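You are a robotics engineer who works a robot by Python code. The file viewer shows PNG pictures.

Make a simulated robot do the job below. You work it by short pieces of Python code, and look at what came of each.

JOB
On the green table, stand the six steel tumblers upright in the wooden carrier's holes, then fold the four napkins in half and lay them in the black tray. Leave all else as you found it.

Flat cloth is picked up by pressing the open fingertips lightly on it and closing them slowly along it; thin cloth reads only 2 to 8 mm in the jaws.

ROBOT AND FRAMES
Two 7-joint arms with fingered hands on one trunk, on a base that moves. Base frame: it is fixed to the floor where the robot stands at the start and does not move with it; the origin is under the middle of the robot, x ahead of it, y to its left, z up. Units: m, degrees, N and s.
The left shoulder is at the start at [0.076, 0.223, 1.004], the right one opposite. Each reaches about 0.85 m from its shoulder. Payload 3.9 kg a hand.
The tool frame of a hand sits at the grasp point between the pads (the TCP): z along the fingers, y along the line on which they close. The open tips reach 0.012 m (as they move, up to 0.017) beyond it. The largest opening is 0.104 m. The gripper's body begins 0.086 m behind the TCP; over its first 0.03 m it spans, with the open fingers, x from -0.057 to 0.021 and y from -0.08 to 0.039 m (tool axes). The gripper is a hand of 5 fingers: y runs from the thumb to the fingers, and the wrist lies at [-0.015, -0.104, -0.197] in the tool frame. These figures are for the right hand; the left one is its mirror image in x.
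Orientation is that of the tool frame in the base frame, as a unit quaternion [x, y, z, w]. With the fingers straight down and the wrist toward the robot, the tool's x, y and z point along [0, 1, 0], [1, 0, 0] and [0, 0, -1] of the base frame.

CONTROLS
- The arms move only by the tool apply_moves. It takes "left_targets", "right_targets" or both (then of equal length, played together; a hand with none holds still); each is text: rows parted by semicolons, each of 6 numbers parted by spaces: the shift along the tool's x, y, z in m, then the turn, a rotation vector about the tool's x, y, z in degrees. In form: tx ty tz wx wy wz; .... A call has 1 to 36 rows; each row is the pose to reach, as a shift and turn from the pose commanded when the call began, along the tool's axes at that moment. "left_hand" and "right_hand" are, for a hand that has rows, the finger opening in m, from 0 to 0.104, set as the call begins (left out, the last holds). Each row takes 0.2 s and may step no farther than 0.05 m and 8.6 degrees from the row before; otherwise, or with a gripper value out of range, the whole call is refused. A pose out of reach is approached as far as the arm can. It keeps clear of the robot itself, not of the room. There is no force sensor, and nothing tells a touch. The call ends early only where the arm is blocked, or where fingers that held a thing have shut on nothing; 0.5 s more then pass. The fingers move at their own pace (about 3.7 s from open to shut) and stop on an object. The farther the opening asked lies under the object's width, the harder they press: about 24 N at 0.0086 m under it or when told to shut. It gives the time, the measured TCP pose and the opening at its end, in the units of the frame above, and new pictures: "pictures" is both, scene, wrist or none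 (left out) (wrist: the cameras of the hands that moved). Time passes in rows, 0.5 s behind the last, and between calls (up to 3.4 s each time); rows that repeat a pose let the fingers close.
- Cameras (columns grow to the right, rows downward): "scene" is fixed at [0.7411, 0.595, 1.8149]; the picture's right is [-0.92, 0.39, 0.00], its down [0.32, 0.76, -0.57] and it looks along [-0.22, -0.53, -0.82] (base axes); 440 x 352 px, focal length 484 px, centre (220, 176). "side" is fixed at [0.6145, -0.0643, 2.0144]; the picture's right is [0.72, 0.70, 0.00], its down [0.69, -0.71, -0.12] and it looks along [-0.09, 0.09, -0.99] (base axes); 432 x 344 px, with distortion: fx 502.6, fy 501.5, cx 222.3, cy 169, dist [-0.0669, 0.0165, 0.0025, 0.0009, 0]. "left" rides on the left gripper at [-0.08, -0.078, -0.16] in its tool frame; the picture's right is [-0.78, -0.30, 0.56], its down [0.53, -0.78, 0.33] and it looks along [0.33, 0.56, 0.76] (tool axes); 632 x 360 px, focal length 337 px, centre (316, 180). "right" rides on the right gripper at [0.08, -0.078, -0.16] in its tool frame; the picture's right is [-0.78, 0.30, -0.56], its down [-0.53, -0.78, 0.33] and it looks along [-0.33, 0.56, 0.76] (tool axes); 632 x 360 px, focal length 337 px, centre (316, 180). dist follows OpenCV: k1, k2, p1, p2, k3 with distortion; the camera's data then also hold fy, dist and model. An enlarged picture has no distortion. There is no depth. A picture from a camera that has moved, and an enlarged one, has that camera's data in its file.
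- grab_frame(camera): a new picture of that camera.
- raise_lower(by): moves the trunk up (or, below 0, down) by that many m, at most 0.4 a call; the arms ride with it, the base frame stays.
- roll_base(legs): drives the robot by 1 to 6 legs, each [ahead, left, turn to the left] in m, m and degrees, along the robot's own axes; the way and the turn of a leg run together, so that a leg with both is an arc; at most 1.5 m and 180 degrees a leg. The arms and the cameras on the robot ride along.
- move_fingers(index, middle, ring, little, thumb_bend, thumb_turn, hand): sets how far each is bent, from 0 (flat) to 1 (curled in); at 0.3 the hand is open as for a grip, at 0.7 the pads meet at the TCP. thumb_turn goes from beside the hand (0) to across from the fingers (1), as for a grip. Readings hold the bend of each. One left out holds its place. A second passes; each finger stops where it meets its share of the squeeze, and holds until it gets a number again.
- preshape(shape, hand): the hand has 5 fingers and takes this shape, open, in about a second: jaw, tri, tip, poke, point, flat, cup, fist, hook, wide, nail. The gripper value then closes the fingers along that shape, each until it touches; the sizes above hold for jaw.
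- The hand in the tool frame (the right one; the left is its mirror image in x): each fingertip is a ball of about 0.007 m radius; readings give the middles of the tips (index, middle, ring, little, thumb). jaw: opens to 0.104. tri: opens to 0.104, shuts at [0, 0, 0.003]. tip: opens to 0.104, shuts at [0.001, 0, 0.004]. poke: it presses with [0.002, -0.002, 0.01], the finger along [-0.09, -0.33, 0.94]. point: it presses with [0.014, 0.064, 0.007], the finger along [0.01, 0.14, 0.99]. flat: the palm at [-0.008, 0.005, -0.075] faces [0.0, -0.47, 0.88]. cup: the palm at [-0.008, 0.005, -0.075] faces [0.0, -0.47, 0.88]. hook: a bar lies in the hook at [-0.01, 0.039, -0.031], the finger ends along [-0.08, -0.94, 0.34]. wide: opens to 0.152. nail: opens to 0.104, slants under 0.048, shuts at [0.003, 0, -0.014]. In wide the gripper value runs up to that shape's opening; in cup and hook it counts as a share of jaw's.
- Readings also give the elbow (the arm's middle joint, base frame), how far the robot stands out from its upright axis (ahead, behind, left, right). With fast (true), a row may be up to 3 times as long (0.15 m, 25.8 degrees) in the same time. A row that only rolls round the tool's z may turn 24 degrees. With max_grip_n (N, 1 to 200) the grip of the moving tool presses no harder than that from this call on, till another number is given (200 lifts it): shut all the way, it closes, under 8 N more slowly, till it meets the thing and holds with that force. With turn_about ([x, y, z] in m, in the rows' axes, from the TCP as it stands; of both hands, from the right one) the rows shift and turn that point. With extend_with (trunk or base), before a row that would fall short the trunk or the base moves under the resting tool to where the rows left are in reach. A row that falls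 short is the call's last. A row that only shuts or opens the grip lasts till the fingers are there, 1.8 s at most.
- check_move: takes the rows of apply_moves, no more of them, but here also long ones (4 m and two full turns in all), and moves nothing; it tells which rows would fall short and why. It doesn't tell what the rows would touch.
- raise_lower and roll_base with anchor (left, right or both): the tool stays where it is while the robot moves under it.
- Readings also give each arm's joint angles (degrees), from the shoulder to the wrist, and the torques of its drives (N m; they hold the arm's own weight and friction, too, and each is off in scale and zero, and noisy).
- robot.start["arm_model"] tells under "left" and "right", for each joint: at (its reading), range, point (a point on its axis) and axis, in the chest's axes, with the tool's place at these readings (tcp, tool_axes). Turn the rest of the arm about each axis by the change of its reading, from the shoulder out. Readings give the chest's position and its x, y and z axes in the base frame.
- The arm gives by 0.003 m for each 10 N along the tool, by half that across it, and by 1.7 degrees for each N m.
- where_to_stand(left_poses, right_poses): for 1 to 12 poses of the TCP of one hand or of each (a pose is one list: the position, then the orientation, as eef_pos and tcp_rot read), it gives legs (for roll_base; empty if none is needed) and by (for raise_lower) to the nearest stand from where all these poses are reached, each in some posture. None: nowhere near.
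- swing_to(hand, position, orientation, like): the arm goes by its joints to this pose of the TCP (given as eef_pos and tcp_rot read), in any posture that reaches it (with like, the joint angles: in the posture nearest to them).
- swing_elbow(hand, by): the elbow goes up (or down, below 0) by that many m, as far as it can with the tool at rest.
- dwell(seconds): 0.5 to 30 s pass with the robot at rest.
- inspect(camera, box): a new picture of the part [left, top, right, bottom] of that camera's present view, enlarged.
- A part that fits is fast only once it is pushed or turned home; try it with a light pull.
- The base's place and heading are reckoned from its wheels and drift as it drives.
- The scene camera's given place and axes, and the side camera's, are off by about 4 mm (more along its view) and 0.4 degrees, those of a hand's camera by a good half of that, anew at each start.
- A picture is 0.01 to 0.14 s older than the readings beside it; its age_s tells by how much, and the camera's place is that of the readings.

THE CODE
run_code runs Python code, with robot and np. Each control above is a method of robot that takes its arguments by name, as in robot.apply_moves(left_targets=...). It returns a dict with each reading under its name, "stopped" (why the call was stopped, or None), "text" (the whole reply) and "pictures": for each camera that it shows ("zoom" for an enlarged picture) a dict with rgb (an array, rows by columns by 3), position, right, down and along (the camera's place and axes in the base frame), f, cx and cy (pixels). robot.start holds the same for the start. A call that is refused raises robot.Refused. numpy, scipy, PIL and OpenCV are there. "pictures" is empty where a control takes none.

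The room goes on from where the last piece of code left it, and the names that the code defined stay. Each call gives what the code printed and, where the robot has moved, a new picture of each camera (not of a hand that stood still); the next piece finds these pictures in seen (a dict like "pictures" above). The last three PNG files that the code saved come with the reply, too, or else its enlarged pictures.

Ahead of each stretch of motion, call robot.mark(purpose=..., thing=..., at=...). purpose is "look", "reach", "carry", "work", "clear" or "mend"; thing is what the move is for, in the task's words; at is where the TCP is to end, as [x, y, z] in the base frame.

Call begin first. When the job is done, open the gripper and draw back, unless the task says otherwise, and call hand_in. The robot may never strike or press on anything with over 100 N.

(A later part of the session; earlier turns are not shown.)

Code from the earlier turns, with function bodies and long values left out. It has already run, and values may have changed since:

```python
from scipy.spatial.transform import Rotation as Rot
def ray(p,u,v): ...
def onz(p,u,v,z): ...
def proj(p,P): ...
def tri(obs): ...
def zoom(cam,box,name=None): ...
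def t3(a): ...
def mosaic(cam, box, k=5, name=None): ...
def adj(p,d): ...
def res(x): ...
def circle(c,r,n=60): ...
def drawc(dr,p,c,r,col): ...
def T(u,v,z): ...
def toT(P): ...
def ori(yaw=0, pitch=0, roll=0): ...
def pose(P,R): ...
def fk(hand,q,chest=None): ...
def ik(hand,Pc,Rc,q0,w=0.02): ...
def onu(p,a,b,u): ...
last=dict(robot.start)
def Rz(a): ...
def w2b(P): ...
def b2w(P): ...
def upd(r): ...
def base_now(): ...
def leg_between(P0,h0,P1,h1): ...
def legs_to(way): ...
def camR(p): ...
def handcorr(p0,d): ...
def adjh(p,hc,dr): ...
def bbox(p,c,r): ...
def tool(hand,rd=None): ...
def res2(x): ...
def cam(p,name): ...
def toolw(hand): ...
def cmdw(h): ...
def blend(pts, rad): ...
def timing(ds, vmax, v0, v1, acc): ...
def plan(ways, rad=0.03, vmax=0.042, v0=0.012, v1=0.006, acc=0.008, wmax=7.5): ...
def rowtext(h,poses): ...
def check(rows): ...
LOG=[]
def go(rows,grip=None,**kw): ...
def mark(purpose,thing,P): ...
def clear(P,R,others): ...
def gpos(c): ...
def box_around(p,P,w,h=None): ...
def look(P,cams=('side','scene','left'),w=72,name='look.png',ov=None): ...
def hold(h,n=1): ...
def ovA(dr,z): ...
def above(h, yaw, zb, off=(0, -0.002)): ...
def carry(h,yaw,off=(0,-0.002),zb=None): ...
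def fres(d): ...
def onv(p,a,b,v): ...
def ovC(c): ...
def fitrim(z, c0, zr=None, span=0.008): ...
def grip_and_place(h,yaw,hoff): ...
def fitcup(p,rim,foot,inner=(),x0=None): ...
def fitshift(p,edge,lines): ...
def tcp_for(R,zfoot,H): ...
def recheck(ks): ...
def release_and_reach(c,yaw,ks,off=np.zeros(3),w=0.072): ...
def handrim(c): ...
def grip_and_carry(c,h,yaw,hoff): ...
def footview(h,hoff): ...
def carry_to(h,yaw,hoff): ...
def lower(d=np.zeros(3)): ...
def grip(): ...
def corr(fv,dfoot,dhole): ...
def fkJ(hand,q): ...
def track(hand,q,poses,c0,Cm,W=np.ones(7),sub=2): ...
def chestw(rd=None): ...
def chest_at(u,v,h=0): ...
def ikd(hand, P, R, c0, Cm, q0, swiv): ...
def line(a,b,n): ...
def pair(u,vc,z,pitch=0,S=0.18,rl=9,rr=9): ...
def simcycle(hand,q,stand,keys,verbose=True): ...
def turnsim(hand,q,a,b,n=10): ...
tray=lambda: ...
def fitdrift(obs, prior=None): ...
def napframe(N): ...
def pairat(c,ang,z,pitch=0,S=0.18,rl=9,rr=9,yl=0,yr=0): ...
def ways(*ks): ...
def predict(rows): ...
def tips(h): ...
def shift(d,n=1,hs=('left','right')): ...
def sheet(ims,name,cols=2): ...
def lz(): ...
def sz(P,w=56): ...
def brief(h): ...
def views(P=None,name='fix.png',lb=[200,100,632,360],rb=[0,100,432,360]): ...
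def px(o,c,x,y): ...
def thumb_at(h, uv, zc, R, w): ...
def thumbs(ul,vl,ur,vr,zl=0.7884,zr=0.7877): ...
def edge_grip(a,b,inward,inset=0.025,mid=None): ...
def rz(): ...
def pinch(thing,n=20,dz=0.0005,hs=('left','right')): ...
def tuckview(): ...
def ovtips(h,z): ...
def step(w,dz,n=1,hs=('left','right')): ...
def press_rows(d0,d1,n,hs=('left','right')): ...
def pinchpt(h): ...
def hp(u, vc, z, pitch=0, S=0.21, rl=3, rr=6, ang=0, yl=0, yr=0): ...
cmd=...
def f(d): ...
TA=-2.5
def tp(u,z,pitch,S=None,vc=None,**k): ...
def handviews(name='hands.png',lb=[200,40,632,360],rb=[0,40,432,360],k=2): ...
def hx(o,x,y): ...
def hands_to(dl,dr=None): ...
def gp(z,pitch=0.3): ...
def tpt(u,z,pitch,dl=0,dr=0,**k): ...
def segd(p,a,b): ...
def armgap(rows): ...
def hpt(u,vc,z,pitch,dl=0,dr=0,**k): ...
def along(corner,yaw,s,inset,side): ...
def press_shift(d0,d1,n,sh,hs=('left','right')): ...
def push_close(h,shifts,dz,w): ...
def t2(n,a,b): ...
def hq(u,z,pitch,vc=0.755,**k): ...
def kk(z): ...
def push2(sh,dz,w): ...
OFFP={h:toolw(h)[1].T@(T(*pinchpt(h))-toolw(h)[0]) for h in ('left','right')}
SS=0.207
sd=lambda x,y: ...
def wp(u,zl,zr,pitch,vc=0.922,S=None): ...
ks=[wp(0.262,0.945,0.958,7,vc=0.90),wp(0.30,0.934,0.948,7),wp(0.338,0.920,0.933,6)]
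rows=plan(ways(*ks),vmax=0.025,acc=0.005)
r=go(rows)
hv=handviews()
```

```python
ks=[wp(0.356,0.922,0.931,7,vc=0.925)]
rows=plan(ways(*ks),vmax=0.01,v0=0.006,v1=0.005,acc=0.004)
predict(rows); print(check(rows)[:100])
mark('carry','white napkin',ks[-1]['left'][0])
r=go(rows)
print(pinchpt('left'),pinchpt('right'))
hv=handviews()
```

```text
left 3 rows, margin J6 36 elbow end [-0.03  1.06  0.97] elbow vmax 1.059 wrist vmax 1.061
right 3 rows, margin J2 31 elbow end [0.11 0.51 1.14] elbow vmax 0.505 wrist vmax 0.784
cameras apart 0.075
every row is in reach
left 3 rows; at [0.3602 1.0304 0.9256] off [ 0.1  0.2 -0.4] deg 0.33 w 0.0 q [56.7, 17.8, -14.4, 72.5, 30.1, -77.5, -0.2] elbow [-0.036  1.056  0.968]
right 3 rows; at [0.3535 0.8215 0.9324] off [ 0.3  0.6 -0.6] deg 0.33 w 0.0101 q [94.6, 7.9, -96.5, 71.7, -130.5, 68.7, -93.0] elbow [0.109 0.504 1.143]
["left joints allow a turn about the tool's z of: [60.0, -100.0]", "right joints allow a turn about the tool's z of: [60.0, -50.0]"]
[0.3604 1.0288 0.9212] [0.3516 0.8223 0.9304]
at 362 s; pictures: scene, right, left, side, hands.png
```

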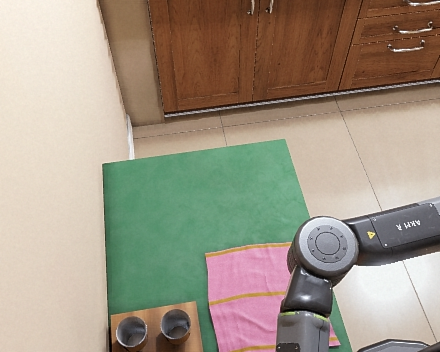

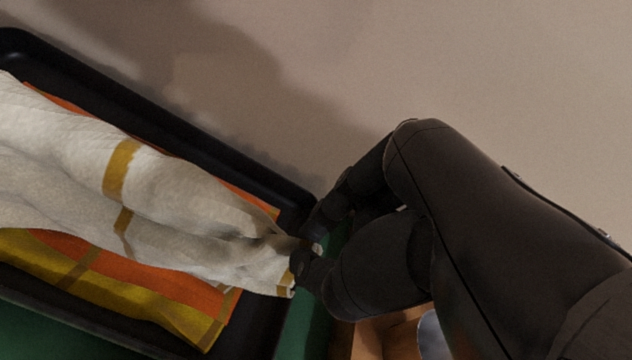

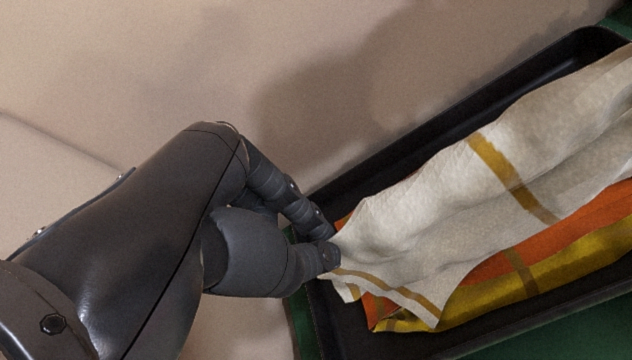

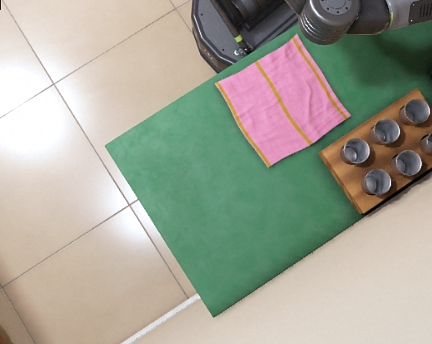

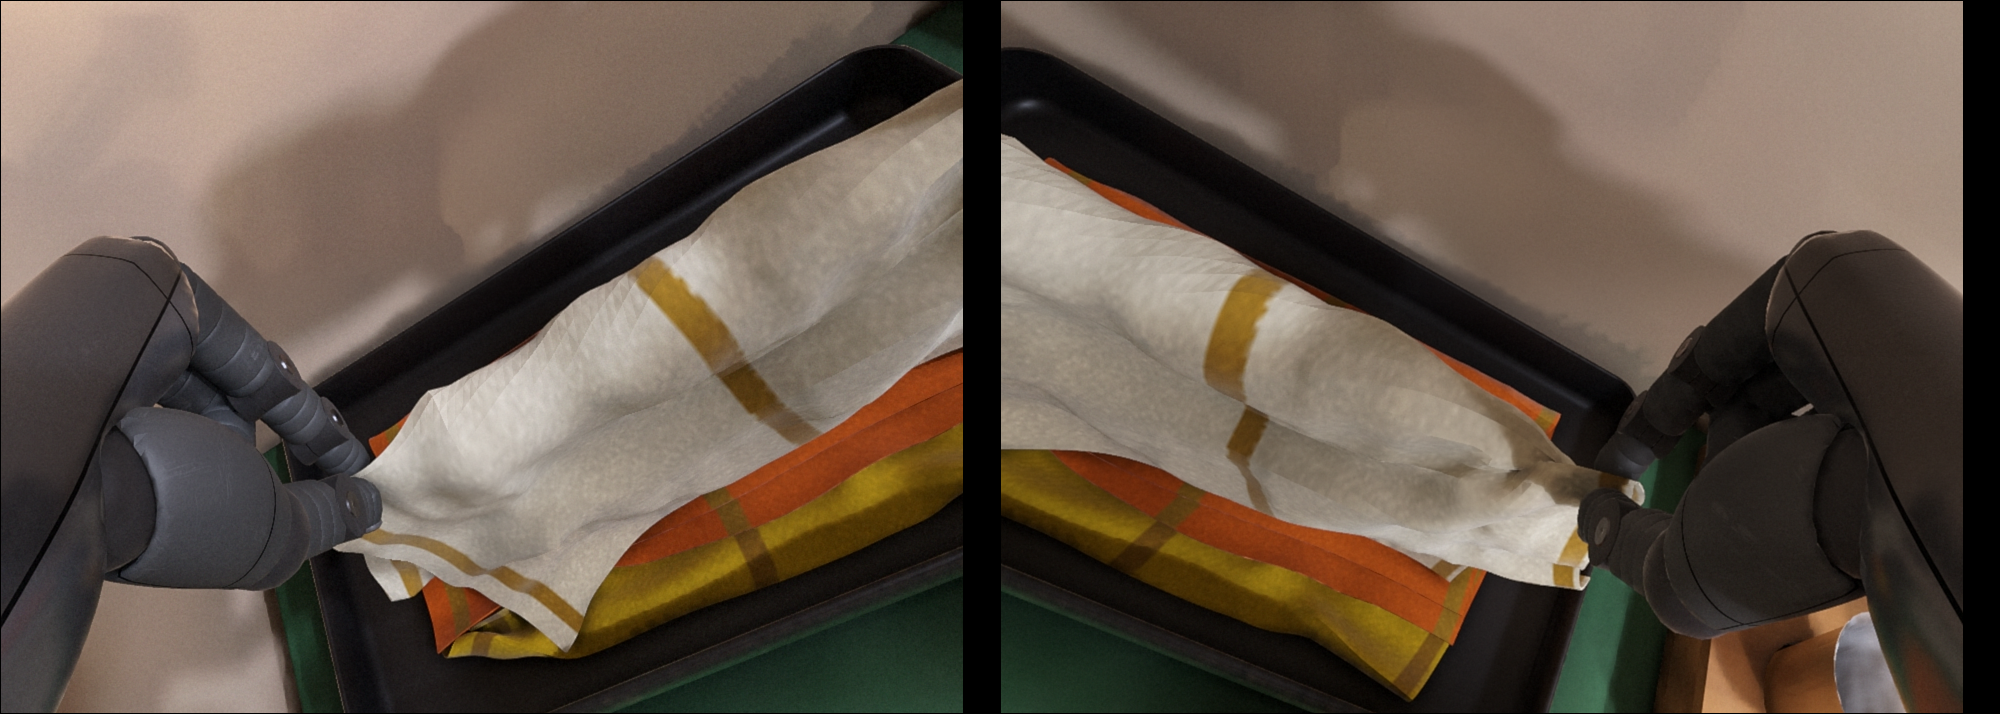

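```python
t2('near mid stripe end',hx(hv,808,441),hx(hv,1264,510))
for z in (0.79,0.80,0.81,0.82,0.83,0.85):
    print(z,'near-left',np.round(toT(onz(*hx(hv,569,652),z))[:2],3),'far-left',np.round(toT(onz(*hx(hv,392,601),z))[:2],3),'near-right',np.round(toT(onz(*hx(hv,1580,590),z))[:2],3),'far-right',np.round(toT(onz(*hx(hv,1452,582),z))[:2],3))
o2={'left':cam(zoom('left',[472,60,632,240]),'left'),'right':cam(zoom('right',[0,150,160,330]),'right')}
sheet([zoom('left',[320,240,520,360])['rgb'],zoom('right',[150,230,350,350])['rgb'],o2['right']['rgb'],o2['left']['rgb']],'film.png')
```

```text
near mid stripe end [0.3428 0.9111 0.8284] [0.0004, 0.0004]
0.79 near-left [0.328 1.021] far-left [0.38  1.085] near-right [0.374 0.775] far-right [0.356 0.833]
0.8 near-left [0.325 1.019] far-left [0.376 1.081] near-right [0.37  0.778] far-right [0.353 0.835]
0.81 near-left [0.323 1.017] far-left [0.371 1.077] near-right [0.367 0.782] far-right [0.349 0.837]
0.82 near-left [0.32  1.015] far-left [0.367 1.073] near-right [0.363 0.786] far-right [0.346 0.838]
0.83 near-left [0.318 1.013] far-left [0.363 1.068] near-right [0.359 0.789] far-right [0.343 0.84 ]
0.85 near-left [0.313 1.009] far-left [0.355 1.06 ] near-right [0.351 0.797] far-right [0.336 0.844]
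at 362 s; pictures: film.png
```

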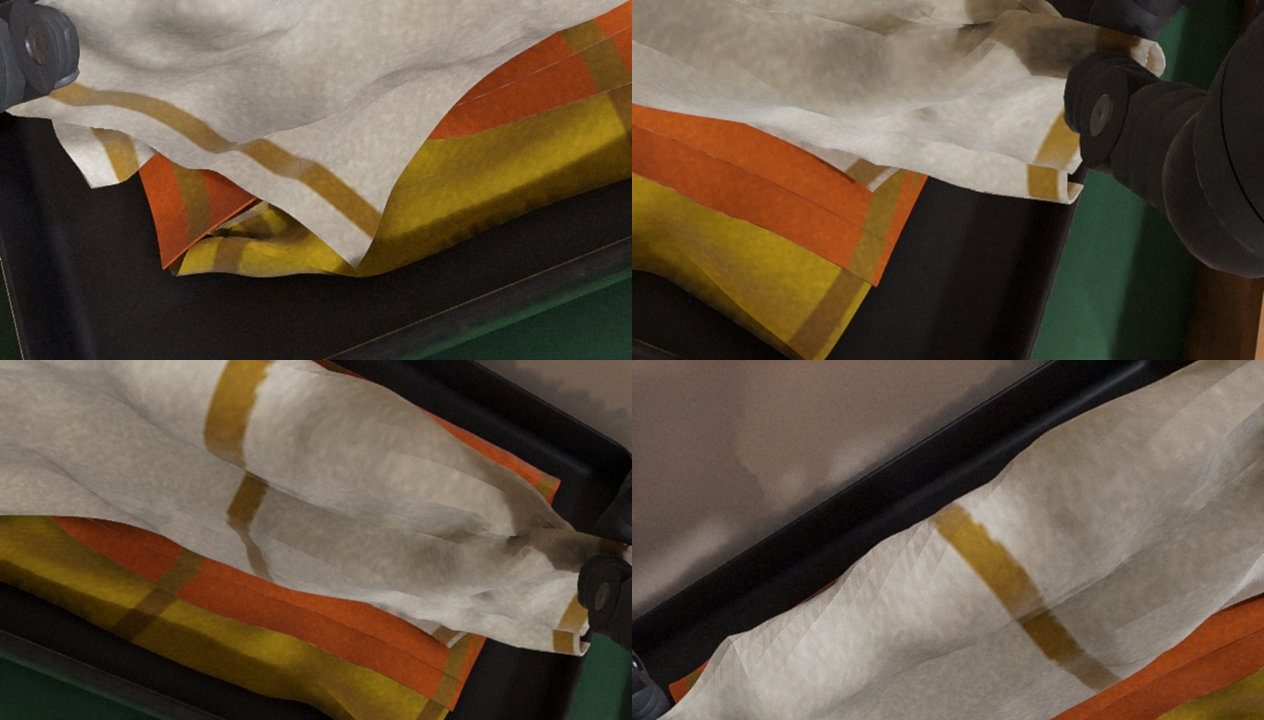

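```python
def wq(ul,ur,zl,zr,pitch,vl,rl=3,rr=8,S=None,pr=None,yl=0,yr=0):
    S=S or SS
    vr=vl-np.sqrt(S**2-(zl-zr)**2-(ul-ur)**2)
    Rl=ori(TA+yl,pitch,-rl); Rr=ori(TA+yr,pitch if pr is None else pr,rr)
    return {'left':(T(ul,vl,zl)-Rl@OFFP['left'],Rl),'right':(T(ur,vr,zr)-Rr@OFFP['right'],Rr)}
k=wq(0.3604,0.3516,0.9212,0.9304,7,1.0288)
for h in k: print(h,np.round((k[h][0]-cmdw(h)[0])*1000,1),np.degrees(Rot.from_matrix(k[h][1].T@cmdw(h)[1]).magnitude()))
ks=[wq(0.350,0.345,0.930,0.950,7,1.025),wq(0.326,0.326,0.930,0.958,7,1.020)]
rows=plan(ways(*ks),rad=0.015,vmax=0.012,v0=0.008,v1=0.005,acc=0.004)
predict(rows); print(check(rows)[:100])
```

```text
left [ 0.   0.5 -0.8] 1.290108760128457e-14
right [ 0.2  0.5 -0.6] 2.9534232111449156e-15
left 5 rows, margin J6 32 elbow end [-0.05  1.06  0.95] elbow vmax 1.065 wrist vmax 1.060
right 5 rows, margin J2 31 elbow end [0.11 0.49 1.16] elbow vmax 0.503 wrist vmax 0.783
cameras apart 0.077
every row is in reach
at 362 s; pictures: scene, side
```

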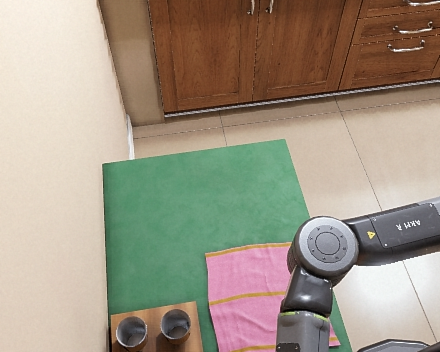

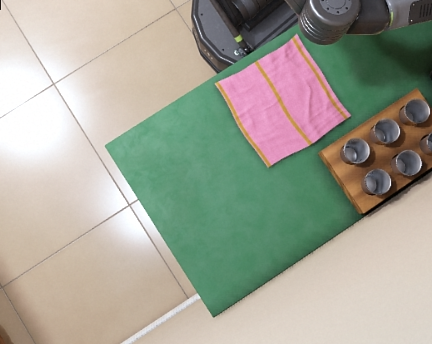

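```python
mark('carry','white napkin',ks[-1]['left'][0])
r=go(rows)
print(pinchpt('left'),pinchpt('right'))
hv=handviews()
```

```text
left 5 rows; at [0.3259 1.0223 0.9334] off [ 0.4  0.4 -0.6] deg 0.38 w 0.0 q [52.1, 19.7, -13.4, 83.7, 30.3, -82.9, 3.4] elbow [-0.055  1.064  0.949]
right 5 rows; at [0.328  0.8146 0.9599] off [ 0.3  0.5 -0.1] deg 0.3 w 0.0101 q [97.6, 10.8, -95.4, 79.9, -129.2, 73.5, -90.3] elbow [0.108 0.488 1.16 ]
["left joints allow a turn about the tool's z of: [80.0, -120.0]", "right joints allow a turn about the tool's z of: [70.0, -60.0]"]
[0.3262 1.0207 0.929 ] [0.3261 0.8155 0.9579]
at 365 s; pictures: scene, right, left, side, hands.png
```

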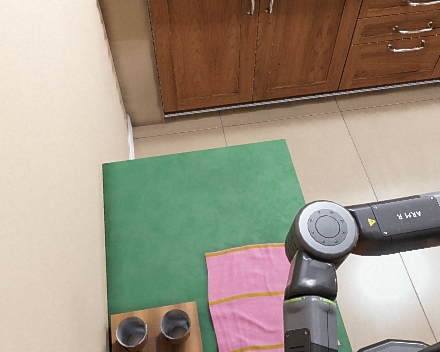

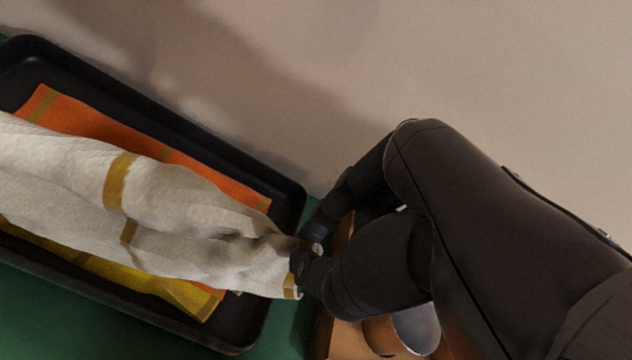

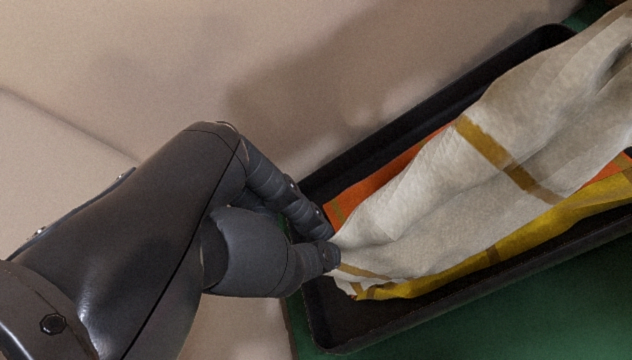

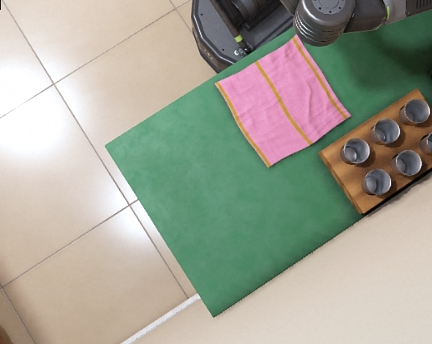

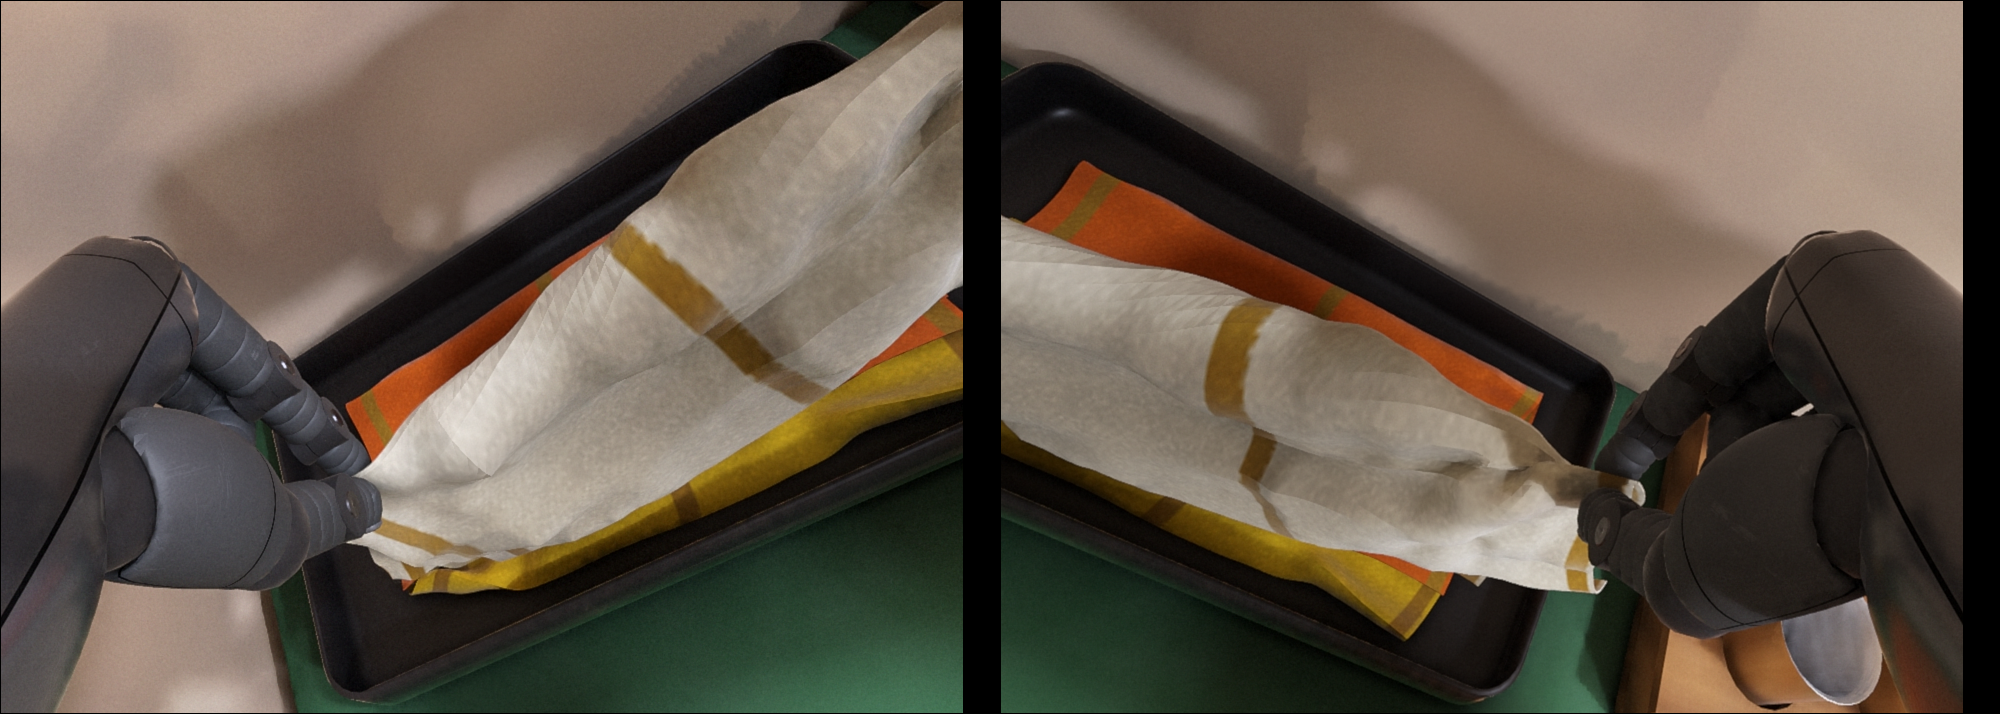

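```python
t2('near mid stripe end',hx(hv,815,400),hx(hv,1285,534))
for z in (0.79,0.80,0.81,0.82,0.83,0.85,0.87):
    print(z,'near-left',np.round(toT(onz(*hx(hv,500,562),z))[:2],3),'far-left',np.round(toT(onz(*hx(hv,398,580),z))[:2],3),'near-right',np.round(toT(onz(*hx(hv,1598,594),z))[:2],3),'far-right',np.round(toT(onz(*hx(hv,1478,586),z))[:2],3))
sheet([zoom('left',[330,250,470,330])['rgb'],zoom('right',[190,240,330,320])['rgb'],zoom('right',[0,150,160,300])['rgb'],zoom('left',[502,0,632,200])['rgb']],'film.png')
```

```text
near mid stripe end [0.3153 0.895  0.8456] [0.0006, 0.0006]
0.79 near-left [0.34  1.024] far-left [0.356 1.074] near-right [0.361 0.747] far-right [0.342 0.809]
0.8 near-left [0.336 1.022] far-left [0.352 1.07 ] near-right [0.357 0.751] far-right [0.338 0.811]
0.81 near-left [0.332 1.019] far-left [0.347 1.066] near-right [0.353 0.756] far-right [0.335 0.813]
0.82 near-left [0.329 1.017] far-left [0.343 1.062] near-right [0.349 0.76 ] far-right [0.332 0.815]
0.83 near-left [0.325 1.015] far-left [0.339 1.058] near-right [0.345 0.764] far-right [0.328 0.818]
0.85 near-left [0.317 1.01 ] far-left [0.33 1.05] near-right [0.337 0.772] far-right [0.322 0.822]
0.87 near-left [0.309 1.005] far-left [0.321 1.042] near-right [0.33 0.78] far-right [0.315 0.826]
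at 365 s; pictures: film.png
```

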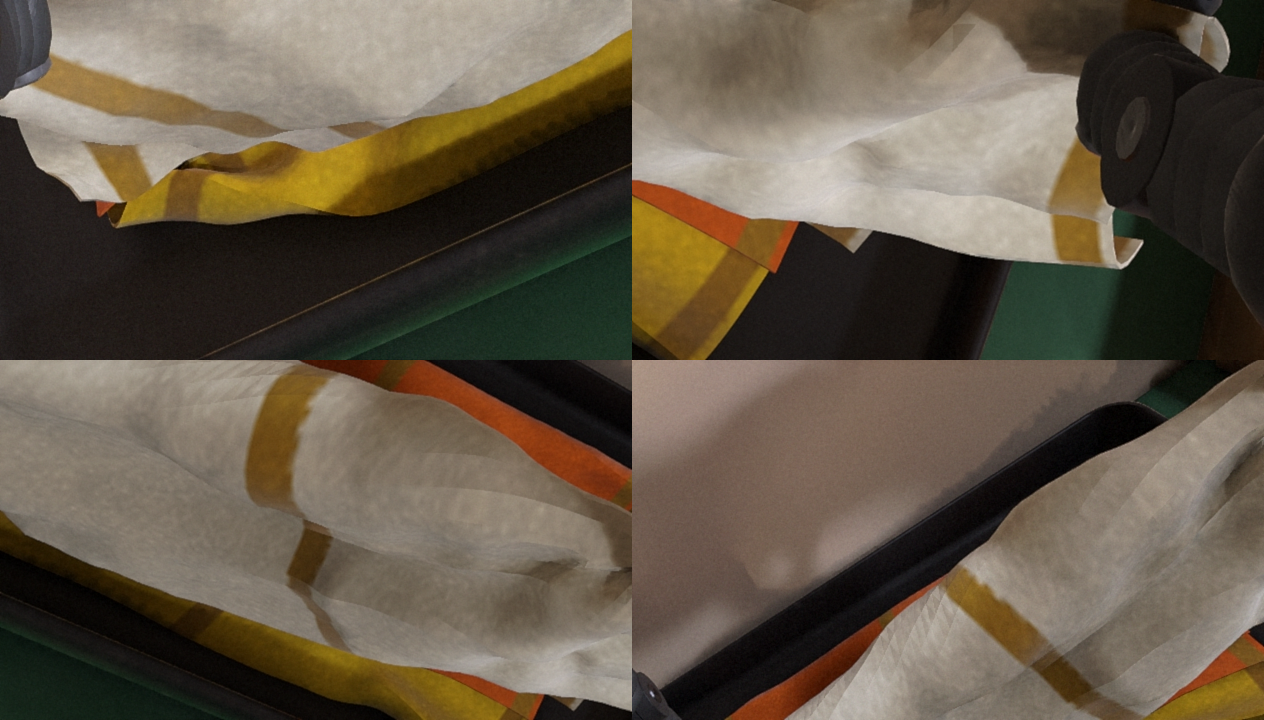

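```python
ks=[wq(0.334,0.337,0.918,0.934,7,1.020),wq(0.341,0.347,0.919,0.903,7,1.032)]
rows=plan(ways(*ks),rad=0.01,vmax=0.012,v0=0.008,v1=0.005,acc=0.004)
predict(rows); print(check(rows)[:100])
mark('work','white napkin',ks[-1]['left'][0])
r=go(rows)
print(pinchpt('left'),pinchpt('right'))
hv=handviews()
```

```text
left 6 rows, margin J6 33 elbow end [-0.05  1.06  0.95] elbow vmax 1.064 wrist vmax 1.065
right 6 rows, margin J2 30 elbow end [0.11 0.51 1.13] elbow vmax 0.509 wrist vmax 0.788
cameras apart 0.076
every row is in reach
left 6 rows; at [0.3407 1.0341 0.9221] off [ 0.1  0.2 -0.9] deg 0.38 w 0.0 q [53.3, 19.5, -13.4, 78.2, 30.7, -79.4, 0.9] elbow [-0.051  1.064  0.954]
right 6 rows; at [0.3485 0.8257 0.9043] off [-0.2  0.9 -0.7] deg 0.38 w 0.0101 q [92.3, 7.1, -98.2, 71.5, -132.9, 67.3, -90.4] elbow [0.108 0.508 1.129]
["left joints allow a turn about the tool's z of: [70.0, -110.0]", "right joints allow a turn about the tool's z of: [60.0, -50.0]"]
[0.341  1.0325 0.9177] [0.3466 0.8266 0.9023]
at 367 s; pictures: scene, right, left, side, hands.png
```

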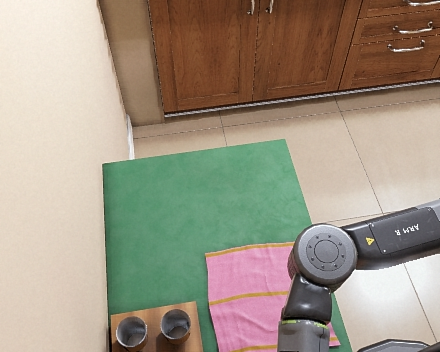

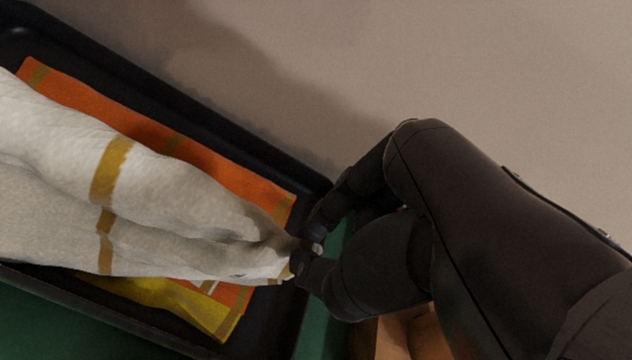

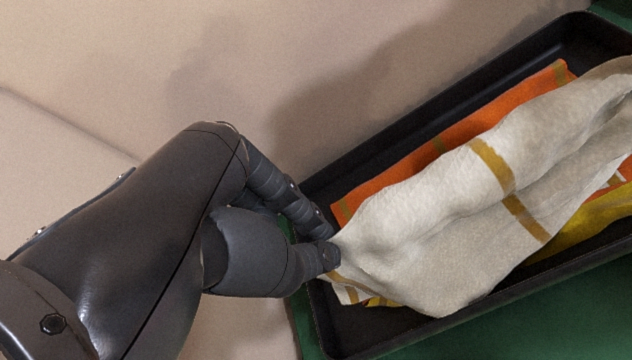

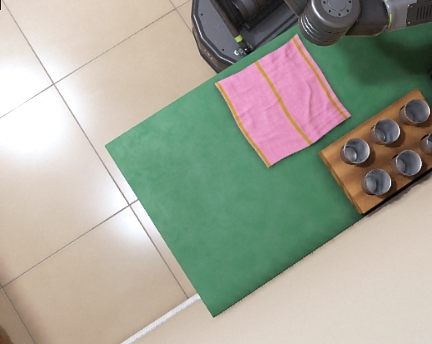

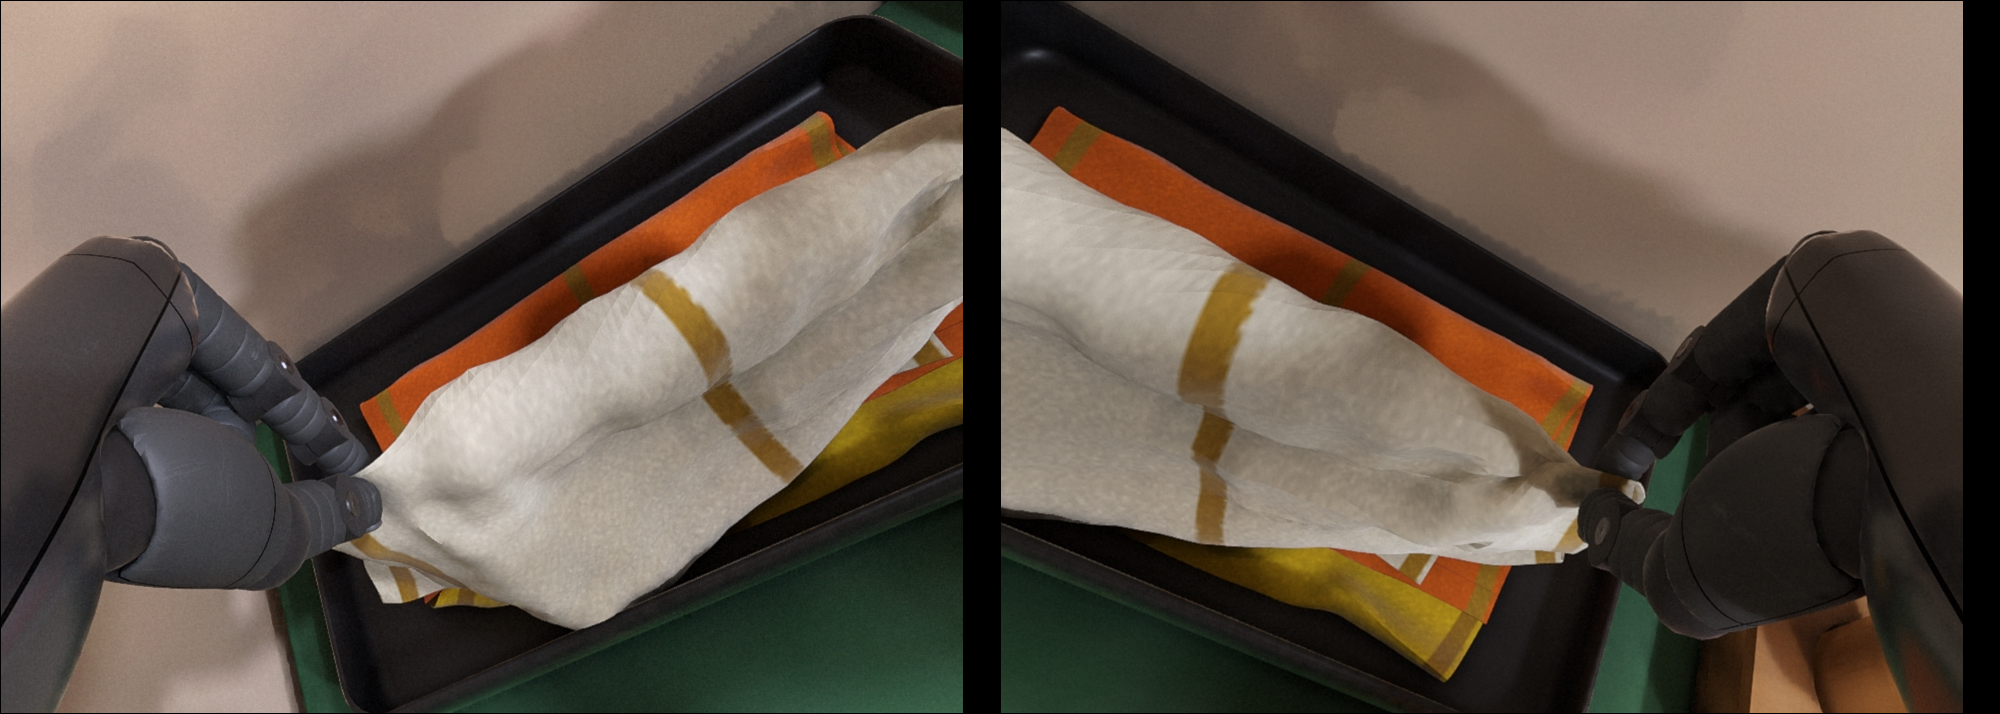

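```python
t2('near mid stripe end',hx(hv,792,476),hx(hv,1210,544))
t2('far right corner',hx(hv,953,357),hx(hv,1421,585))
for z in (0.79,0.80,0.81,0.82,0.83,0.85):
    print(z,'belly',np.round(toT(onz(*hx(hv,585,628),z))[:2],3),'far-left',np.round(toT(onz(*hx(hv,385,603),z))[:2],3),'near-right',np.round(toT(onz(*hx(hv,1562,562),z))[:2],3),'near-left hem',np.round(toT(onz(*hx(hv,455,588),z))[:2],3))
sheet([zoom('left',[330,250,530,360])['rgb'],zoom('right',[170,230,330,320])['rgb'],zoom('right',[0,170,180,300])['rgb'],zoom('left',[482,130,632,280])['rgb']],'film.png')
```

```text
near mid stripe end [0.3195 0.9229 0.8099] [0.0013, 0.0013]
far right corner [0.3379 0.8524 0.787 ] [0.0006, 0.0006]
0.79 belly [0.312 1.014] far-left [0.359 1.091] near-right [0.367 0.8  ] near-left hem [0.35  1.057]
0.8 belly [0.31  1.012] far-left [0.355 1.087] near-right [0.363 0.804] near-left hem [0.346 1.053]
0.81 belly [0.307 1.01 ] far-left [0.351 1.082] near-right [0.358 0.807] near-left hem [0.342 1.05 ]
0.82 belly [0.305 1.009] far-left [0.347 1.078] near-right [0.354 0.81 ] near-left hem [0.338 1.047]
0.83 belly [0.302 1.007] far-left [0.343 1.073] near-right [0.35  0.814] near-left hem [0.335 1.044]
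0.85 belly [0.297 1.004] far-left [0.334 1.065] near-right [0.342 0.82 ] near-left hem [0.327 1.038]
at 367 s; pictures: film.png
```

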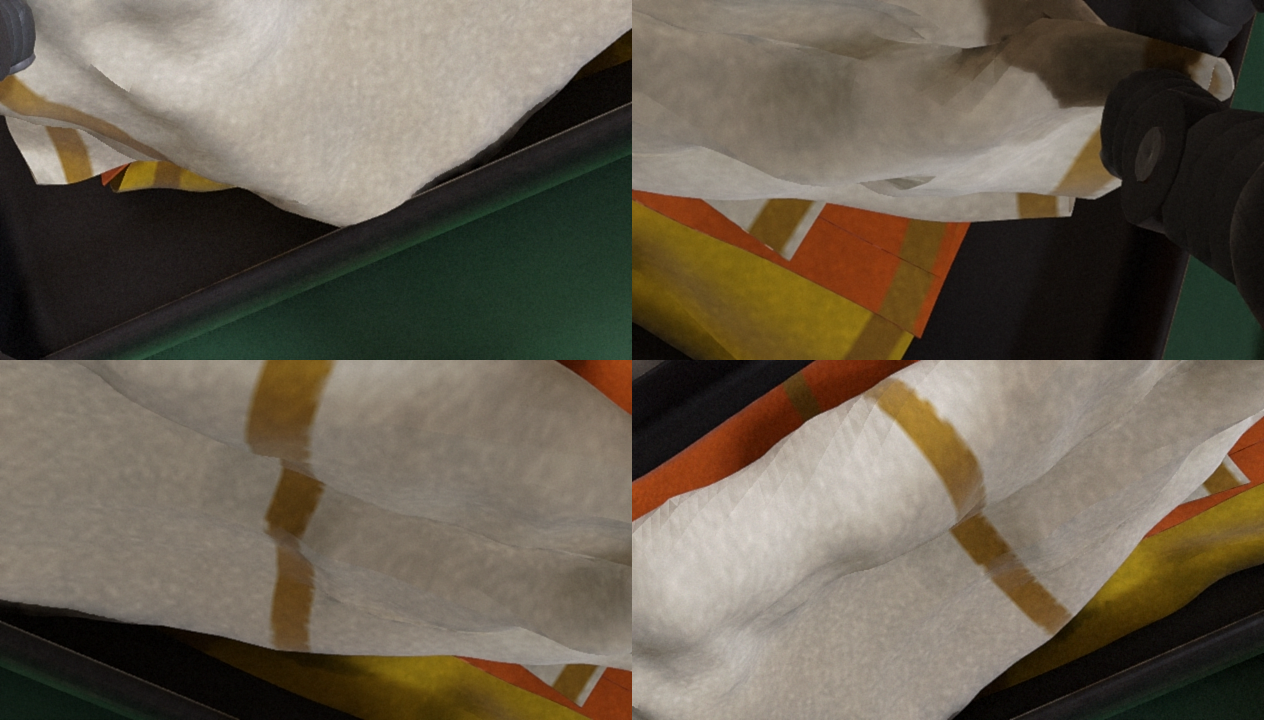

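```python
print(len(LOG))
for i,(rows_,l) in enumerate(LOG):
    if i<len(LOG)-95: continue
    s='%3d t=%5.1f '%(i,l.get('time',0))
    for h in ('left','right'):
        if h in rows_:
            P,R=rows_[h][-1]; p=toT(P); s+=' %s n%2d (%.3f %.3f %.3f) w%.4f |'%(h[0].upper(),len(rows_[h]),*p,l[h+'_gripper_width'])
        else: s+=' '*42+'|'
    print(s)
```

```text
) w0.0123 |                                          |
 43 t=129.2  L n11 (0.105 0.285 0.845) w0.0101 |                                          |
 44 t=132.8  L n11 (0.098 0.276 0.790) w0.0101 | R n11 (0.174 0.044 0.821) w0.0486 |
 45 t=136.8  L n14 (0.110 0.276 0.791) w0.0948 |                                          |
 46 t=138.3  L n12 (0.240 0.255 0.799) w0.0577 | R n12 (0.185 0.040 0.795) w0.0640 |
 47 t=140.5  L n 8 (0.240 0.256 0.799) w0.0490 | R n 8 (0.185 0.041 0.795) w0.0651 |
 48 t=143.4  L n12 (0.291 0.258 0.799) w0.0479 | R n12 (0.300 0.028 0.796) w0.0658 |
 49 t=146.0  L n 9 (0.416 0.255 0.799) w0.0497 | R n 9 (0.425 0.023 0.796) w0.0661 |
 50 t=149.1  L n13 (0.223 0.219 0.791) w0.0508 | R n13 (0.259 0.041 0.790) w0.0570 |
 51 t=152.3  L n20 (0.223 0.219 0.791) w0.0000 | R n20 (0.259 0.041 0.791) w0.0042 |
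 52 t=155.1  L n10 (0.222 0.232 0.803) w0.0686 | R n10 (0.255 0.029 0.803) w0.0724 |
 53 t=156.4  L n 4 (0.222 0.230 0.791) w0.0570 | R n 4 (0.255 0.024 0.790) w0.0724 |
 54 t=158.3  L n 4 (0.222 0.230 0.791) w0.0392 | R n 4 (0.255 0.024 0.790) w0.0406 |
 55 t=160.1  L n 4 (0.222 0.230 0.791) w0.0329 | R n 4 (0.255 0.024 0.790) w0.0255 |
 56 t=162.7  L n10 (0.224 0.230 0.789) w0.0000 | R n10 (0.255 0.024 0.789) w0.0129 |
 57 t=164.4  L n 6 (0.224 0.230 0.824) w0.0000 | R n 6 (0.255 0.024 0.824) w0.0053 |
 58 t=169.1  L n17 (0.360 0.411 1.018) w0.0000 | R n17 (0.352 0.200 1.017) w0.0035 |
 59 t=171.3  L n 3 (0.355 0.413 1.043) w0.0000 | R n 3 (0.347 0.198 1.042) w0.0035 |
 60 t=179.5  L n13 (0.461 1.048 0.935) w0.0000 | R n13 (0.444 0.833 0.933) w0.0035 |
 61 t=183.0  L n11 (0.399 1.048 0.848) w0.0000 | R n11 (0.382 0.833 0.846) w0.0035 |
 62 t=184.9  L n 7 (0.352 1.048 0.813) w0.0000 | R n 7 (0.335 0.833 0.811) w0.0035 |
 63 t=187.0  L n 5 (0.356 1.048 0.821) w0.0241 | R n 5 (0.339 0.833 0.819) w0.0224 |
 64 t=189.5  L n 9 (0.300 1.007 0.923) w0.0241 | R n 9 (0.292 0.785 0.922) w0.0224 |
 65 t=192.7  L n11 (0.151 0.828 0.802) w0.0703 | R n11 (0.147 0.601 0.802) w0.0731 |
 66 t=194.5  L n 3 (0.151 0.825 0.791) w0.0679 | R n 3 (0.147 0.602 0.791) w0.0592 |
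 67 t=196.6  L n 5 (0.151 0.825 0.790) w0.0287 | R n 5 (0.147 0.602 0.790) w0.0333 |
 68 t=199.1  L n 9 (0.151 0.825 0.789) w0.0073 | R n 9 (0.150 0.602 0.790) w0.0000 |
 69 t=201.0  L n 6 (0.149 0.822 0.852) w0.0070 | R n 6 (0.149 0.604 0.852) w0.0035 |
 70 t=206.4  L n20 (0.445 1.048 0.998) w0.0070 | R n20 (0.442 0.830 0.999) w0.0035 |
 71 t=209.9  L n14 (0.395 1.048 0.856) w0.0070 | R n14 (0.392 0.830 0.857) w0.0035 |
 72 t=212.3  L n 9 (0.466 1.051 0.959) w0.0070 | R n 9 (0.462 0.828 0.961) w0.0035 |
 73 t=216.4  L n11 (0.412 1.051 0.881) w0.0070 | R n11 (0.408 0.828 0.893) w0.0035 |
 74 t=222.9  L n17 (0.341 1.051 0.913) w0.0070 | R n17 (0.337 0.828 0.913) w0.0035 |
 75 t=226.7  L n11 (0.460 1.051 0.832) w0.0070 | R n11 (0.456 0.828 0.833) w0.0035 |
 76 t=228.0  L n 4 (0.439 1.051 0.817) w0.0070 | R n 4 (0.435 0.828 0.817) w0.0035 |
 77 t=230.3  L n 6 (0.396 1.051 0.881) w0.0070 | R n 6 (0.392 0.828 0.881) w0.0035 |
 78 t=231.9  L n 6 (0.344 1.051 0.906) w0.0070 | R n 6 (0.340 0.828 0.916) w0.0035 |
 79 t=233.6  L n 3 (0.349 1.051 0.922) w0.0070 | R n 3 (0.345 0.828 0.916) w0.0035 |
 80 t=236.3  L n 9 (0.399 1.051 0.858) w0.0070 | R n 9 (0.395 0.828 0.862) w0.0035 |
 81 t=239.1  L n 6 (0.435 1.051 0.818) w0.0070 | R n 6 (0.431 0.828 0.818) w0.0035 |
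 82 t=242.2  L n 9 (0.436 1.051 0.865) w0.0287 | R n 9 (0.432 0.828 0.866) w0.0294 |
 83 t=245.1  L n12 (0.350 1.050 0.925) w0.0644 | R n12 (0.150 0.888 0.803) w0.0648 |
 84 t=246.3                                           | R n 3 (0.151 0.885 0.790) w0.0658 |
 85 t=248.4                                           | R n 5 (0.151 0.885 0.790) w0.0297 |
 86 t=250.8                                           | R n 9 (0.151 0.885 0.788) w0.0150 |
 87 t=252.1                                           | R n 4 (0.151 0.885 0.791) w0.0095 |
 88 t=253.6                                           | R n 4 (0.151 0.868 0.808) w0.0000 |
 89 t=256.2                                           | R n11 (0.148 0.892 0.790) w0.0522 |
 90 t=258.1                                           | R n 7 (0.149 0.825 0.790) w0.0801 |
 91 t=260.3                                           | R n 8 (0.167 0.881 0.791) w0.0518 |
 92 t=265.7                                           | R n12 (0.167 0.881 0.790) w0.0136 |
 93 t=269.7                                           | R n15 (0.160 0.660 0.800) w0.0136 |
 94 t=272.9  L n11 (0.147 0.886 0.806) w0.0581 |                                          |
 95 t=273.9  L n 3 (0.147 0.883 0.791) w0.0465 |                                          |
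 96 t=276.0  L n 5 (0.147 0.882 0.791) w0.0189 |                                          |
 97 t=277.6  L n 6 (0.147 0.882 0.791) w0.0101 |                                          |
 98 t=279.6  L n 7 (0.157 0.884 0.862) w0.0101 | R n 7 (0.156 0.660 0.861) w0.0136 |
 99 t=285.3  L n19 (0.461 1.052 0.937) w0.0101 | R n19 (0.447 0.829 0.935) w0.0136 |
100 t=292.3  L n25 (0.216 0.867 0.829) w0.0101 | R n25 (0.207 0.644 0.844) w0.0136 |
101 t=293.7  L n 5 (0.243 0.867 0.805) w0.0101 | R n 5 (0.234 0.644 0.804) w0.0136 |
102 t=296.5  L n11 (0.198 0.877 0.867) w0.0301 | R n11 (0.189 0.654 0.866) w0.0360 |
103 t=298.4  L n 5 (0.220 0.876 0.808) w0.0273 | R n 5 (0.173 0.663 0.806) w0.0364 |
104 t=299.5  L n 3 (0.221 0.875 0.792) w0.0273 | R n 3 (0.173 0.663 0.791) w0.0367 |
105 t=301.3  L n 4 (0.226 0.873 0.792) w0.0105 | R n 4 (0.178 0.662 0.791) w0.0168 |
106 t=304.1  L n11 (0.227 0.876 0.791) w0.0049 | R n11 (0.180 0.662 0.790) w0.0504 |
107 t=305.3                                           | R n 3 (0.184 0.661 0.790) w0.0333 |
108 t=306.9                                           | R n 7 (0.184 0.661 0.789) w0.0147 |
109 t=308.7  L n 6 (0.228 0.877 0.837) w0.0042 | R n 6 (0.189 0.660 0.836) w0.0000 |
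110 t=311.0                                           | R n 9 (0.187 0.671 0.791) w0.0304 |
111 t=311.9                                           | R n 2 (0.196 0.669 0.790) w0.0224 |
112 t=314.0                                           | R n 5 (0.202 0.667 0.789) w0.0109 |
113 t=315.9  L n 6 (0.227 0.879 0.841) w0.0042 | R n 6 (0.203 0.665 0.840) w0.0070 |
114 t=319.6  L n13 (0.278 0.959 1.038) w0.0042 | R n13 (0.268 0.741 1.037) w0.0070 |
115 t=324.6  L n18 (0.138 0.864 0.855) w0.0018 | R n18 (0.138 0.646 0.855) w0.0070 |
116 t=327.1  L n10 (0.084 0.864 0.795) w0.0010 | R n10 (0.083 0.646 0.795) w0.0070 |
117 t=329.9  L n11 (0.125 0.858 0.835) w0.0696 | R n11 (0.138 0.646 0.835) w0.0703 |
118 t=331.6  L n 6 (0.146 0.861 0.790) w0.0595 | R n 6 (0.137 0.643 0.790) w0.0633 |
119 t=333.4  L n 4 (0.161 0.864 0.790) w0.0290 | R n 4 (0.149 0.642 0.790) w0.0259 |
120 t=335.5                                           | R n 6 (0.152 0.642 0.790) w0.0101 |
121 t=337.2                                           | R n 6 (0.153 0.641 0.835) w0.0101 |
122 t=339.4  L n 8 (0.169 0.864 0.790) w0.0560 |                                          |
123 t=341.9  L n10 (0.147 0.860 0.790) w0.0178 |                                          |
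124 t=344.0  L n 5 (0.150 0.862 0.814) w0.0493 |                                          |
125 t=345.5                                           | R n 5 (0.150 0.636 0.875) w0.0101 |
126 t=347.5  L n 8 (0.148 0.833 0.793) w0.0269 |                                          |
127 t=349.4  L n 6 (0.138 0.830 0.792) w0.0000 |                                          |
128 t=351.2  L n 6 (0.142 0.833 0.828) w0.0000 |                                          |
129 t=354.3  L n13 (0.216 0.870 0.969) w0.0000 | R n13 (0.215 0.661 0.967) w0.0101 |
130 t=360.0  L n12 (0.342 1.027 0.924) w0.0000 | R n12 (0.335 0.818 0.935) w0.0101 |
131 t=361.3  L n 3 (0.360 1.030 0.926) w0.0000 | R n 3 (0.353 0.821 0.933) w0.0101 |
132 t=363.8  L n 5 (0.326 1.022 0.934) w0.0000 | R n 5 (0.328 0.814 0.960) w0.0101 |
133 t=366.2  L n 6 (0.341 1.034 0.923) w0.0000 | R n 6 (0.349 0.825 0.905) w0.0101 |
at 367 s; pictures: none, as the robot has not moved
```

```python
ks=[wq(0.334,0.332,0.953,0.980,7,1.025),wq(0.290,0.283,0.953,0.990,8,1.020),wq(0.294,0.287,0.932,0.970,8,1.020),wq(0.328,0.321,0.924,0.962,9,1.020)]
rows=plan(ways(*ks),rad=0.012,vmax=0.018,v0=0.008,v1=0.005,acc=0.005)
predict(rows); c=check(rows); print(c[:100])
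assert c.startswith('every')
mark('mend','white napkin',ks[-1]['left'][0])
r=go(rows)
print(pinchpt('left'),pinchpt('right'))
hv=handviews()
```

```text
left 12 rows, margin J6 27 elbow end [-0.06  1.06  0.94] elbow vmax 1.076 wrist vmax 1.064
right 12 rows, margin J2 31 elbow end [0.11 0.49 1.16] elbow vmax 0.507 wrist vmax 0.787
cameras apart 0.075
every row is in reach
left 12 rows; at [0.3276 1.022  0.9277] off [ 0.1  0.1 -0.3] deg 0.37 w 0.0 q [50.4, 19.9, -13.1, 84.7, 30.0, -80.3, 3.3] elbow [-0.061  1.064  0.942]
right 12 rows; at [0.3232 0.8165 0.9634] off [ 0.5  0.6 -0.7] deg 0.18 w 0.0101 q [98.3, 10.9, -96.6, 82.4, -131.2, 74.2, -87.4] elbow [0.109 0.487 1.164]
["left joints allow a turn about the tool's z of: [80.0, -130.0]", "right joints allow a turn about the tool's z of: [80.0, -60.0]"]
[0.328  1.0204 0.9234] [0.3214 0.8174 0.9613]
at 371 s; pictures: scene, right, left, side, hands.png
```

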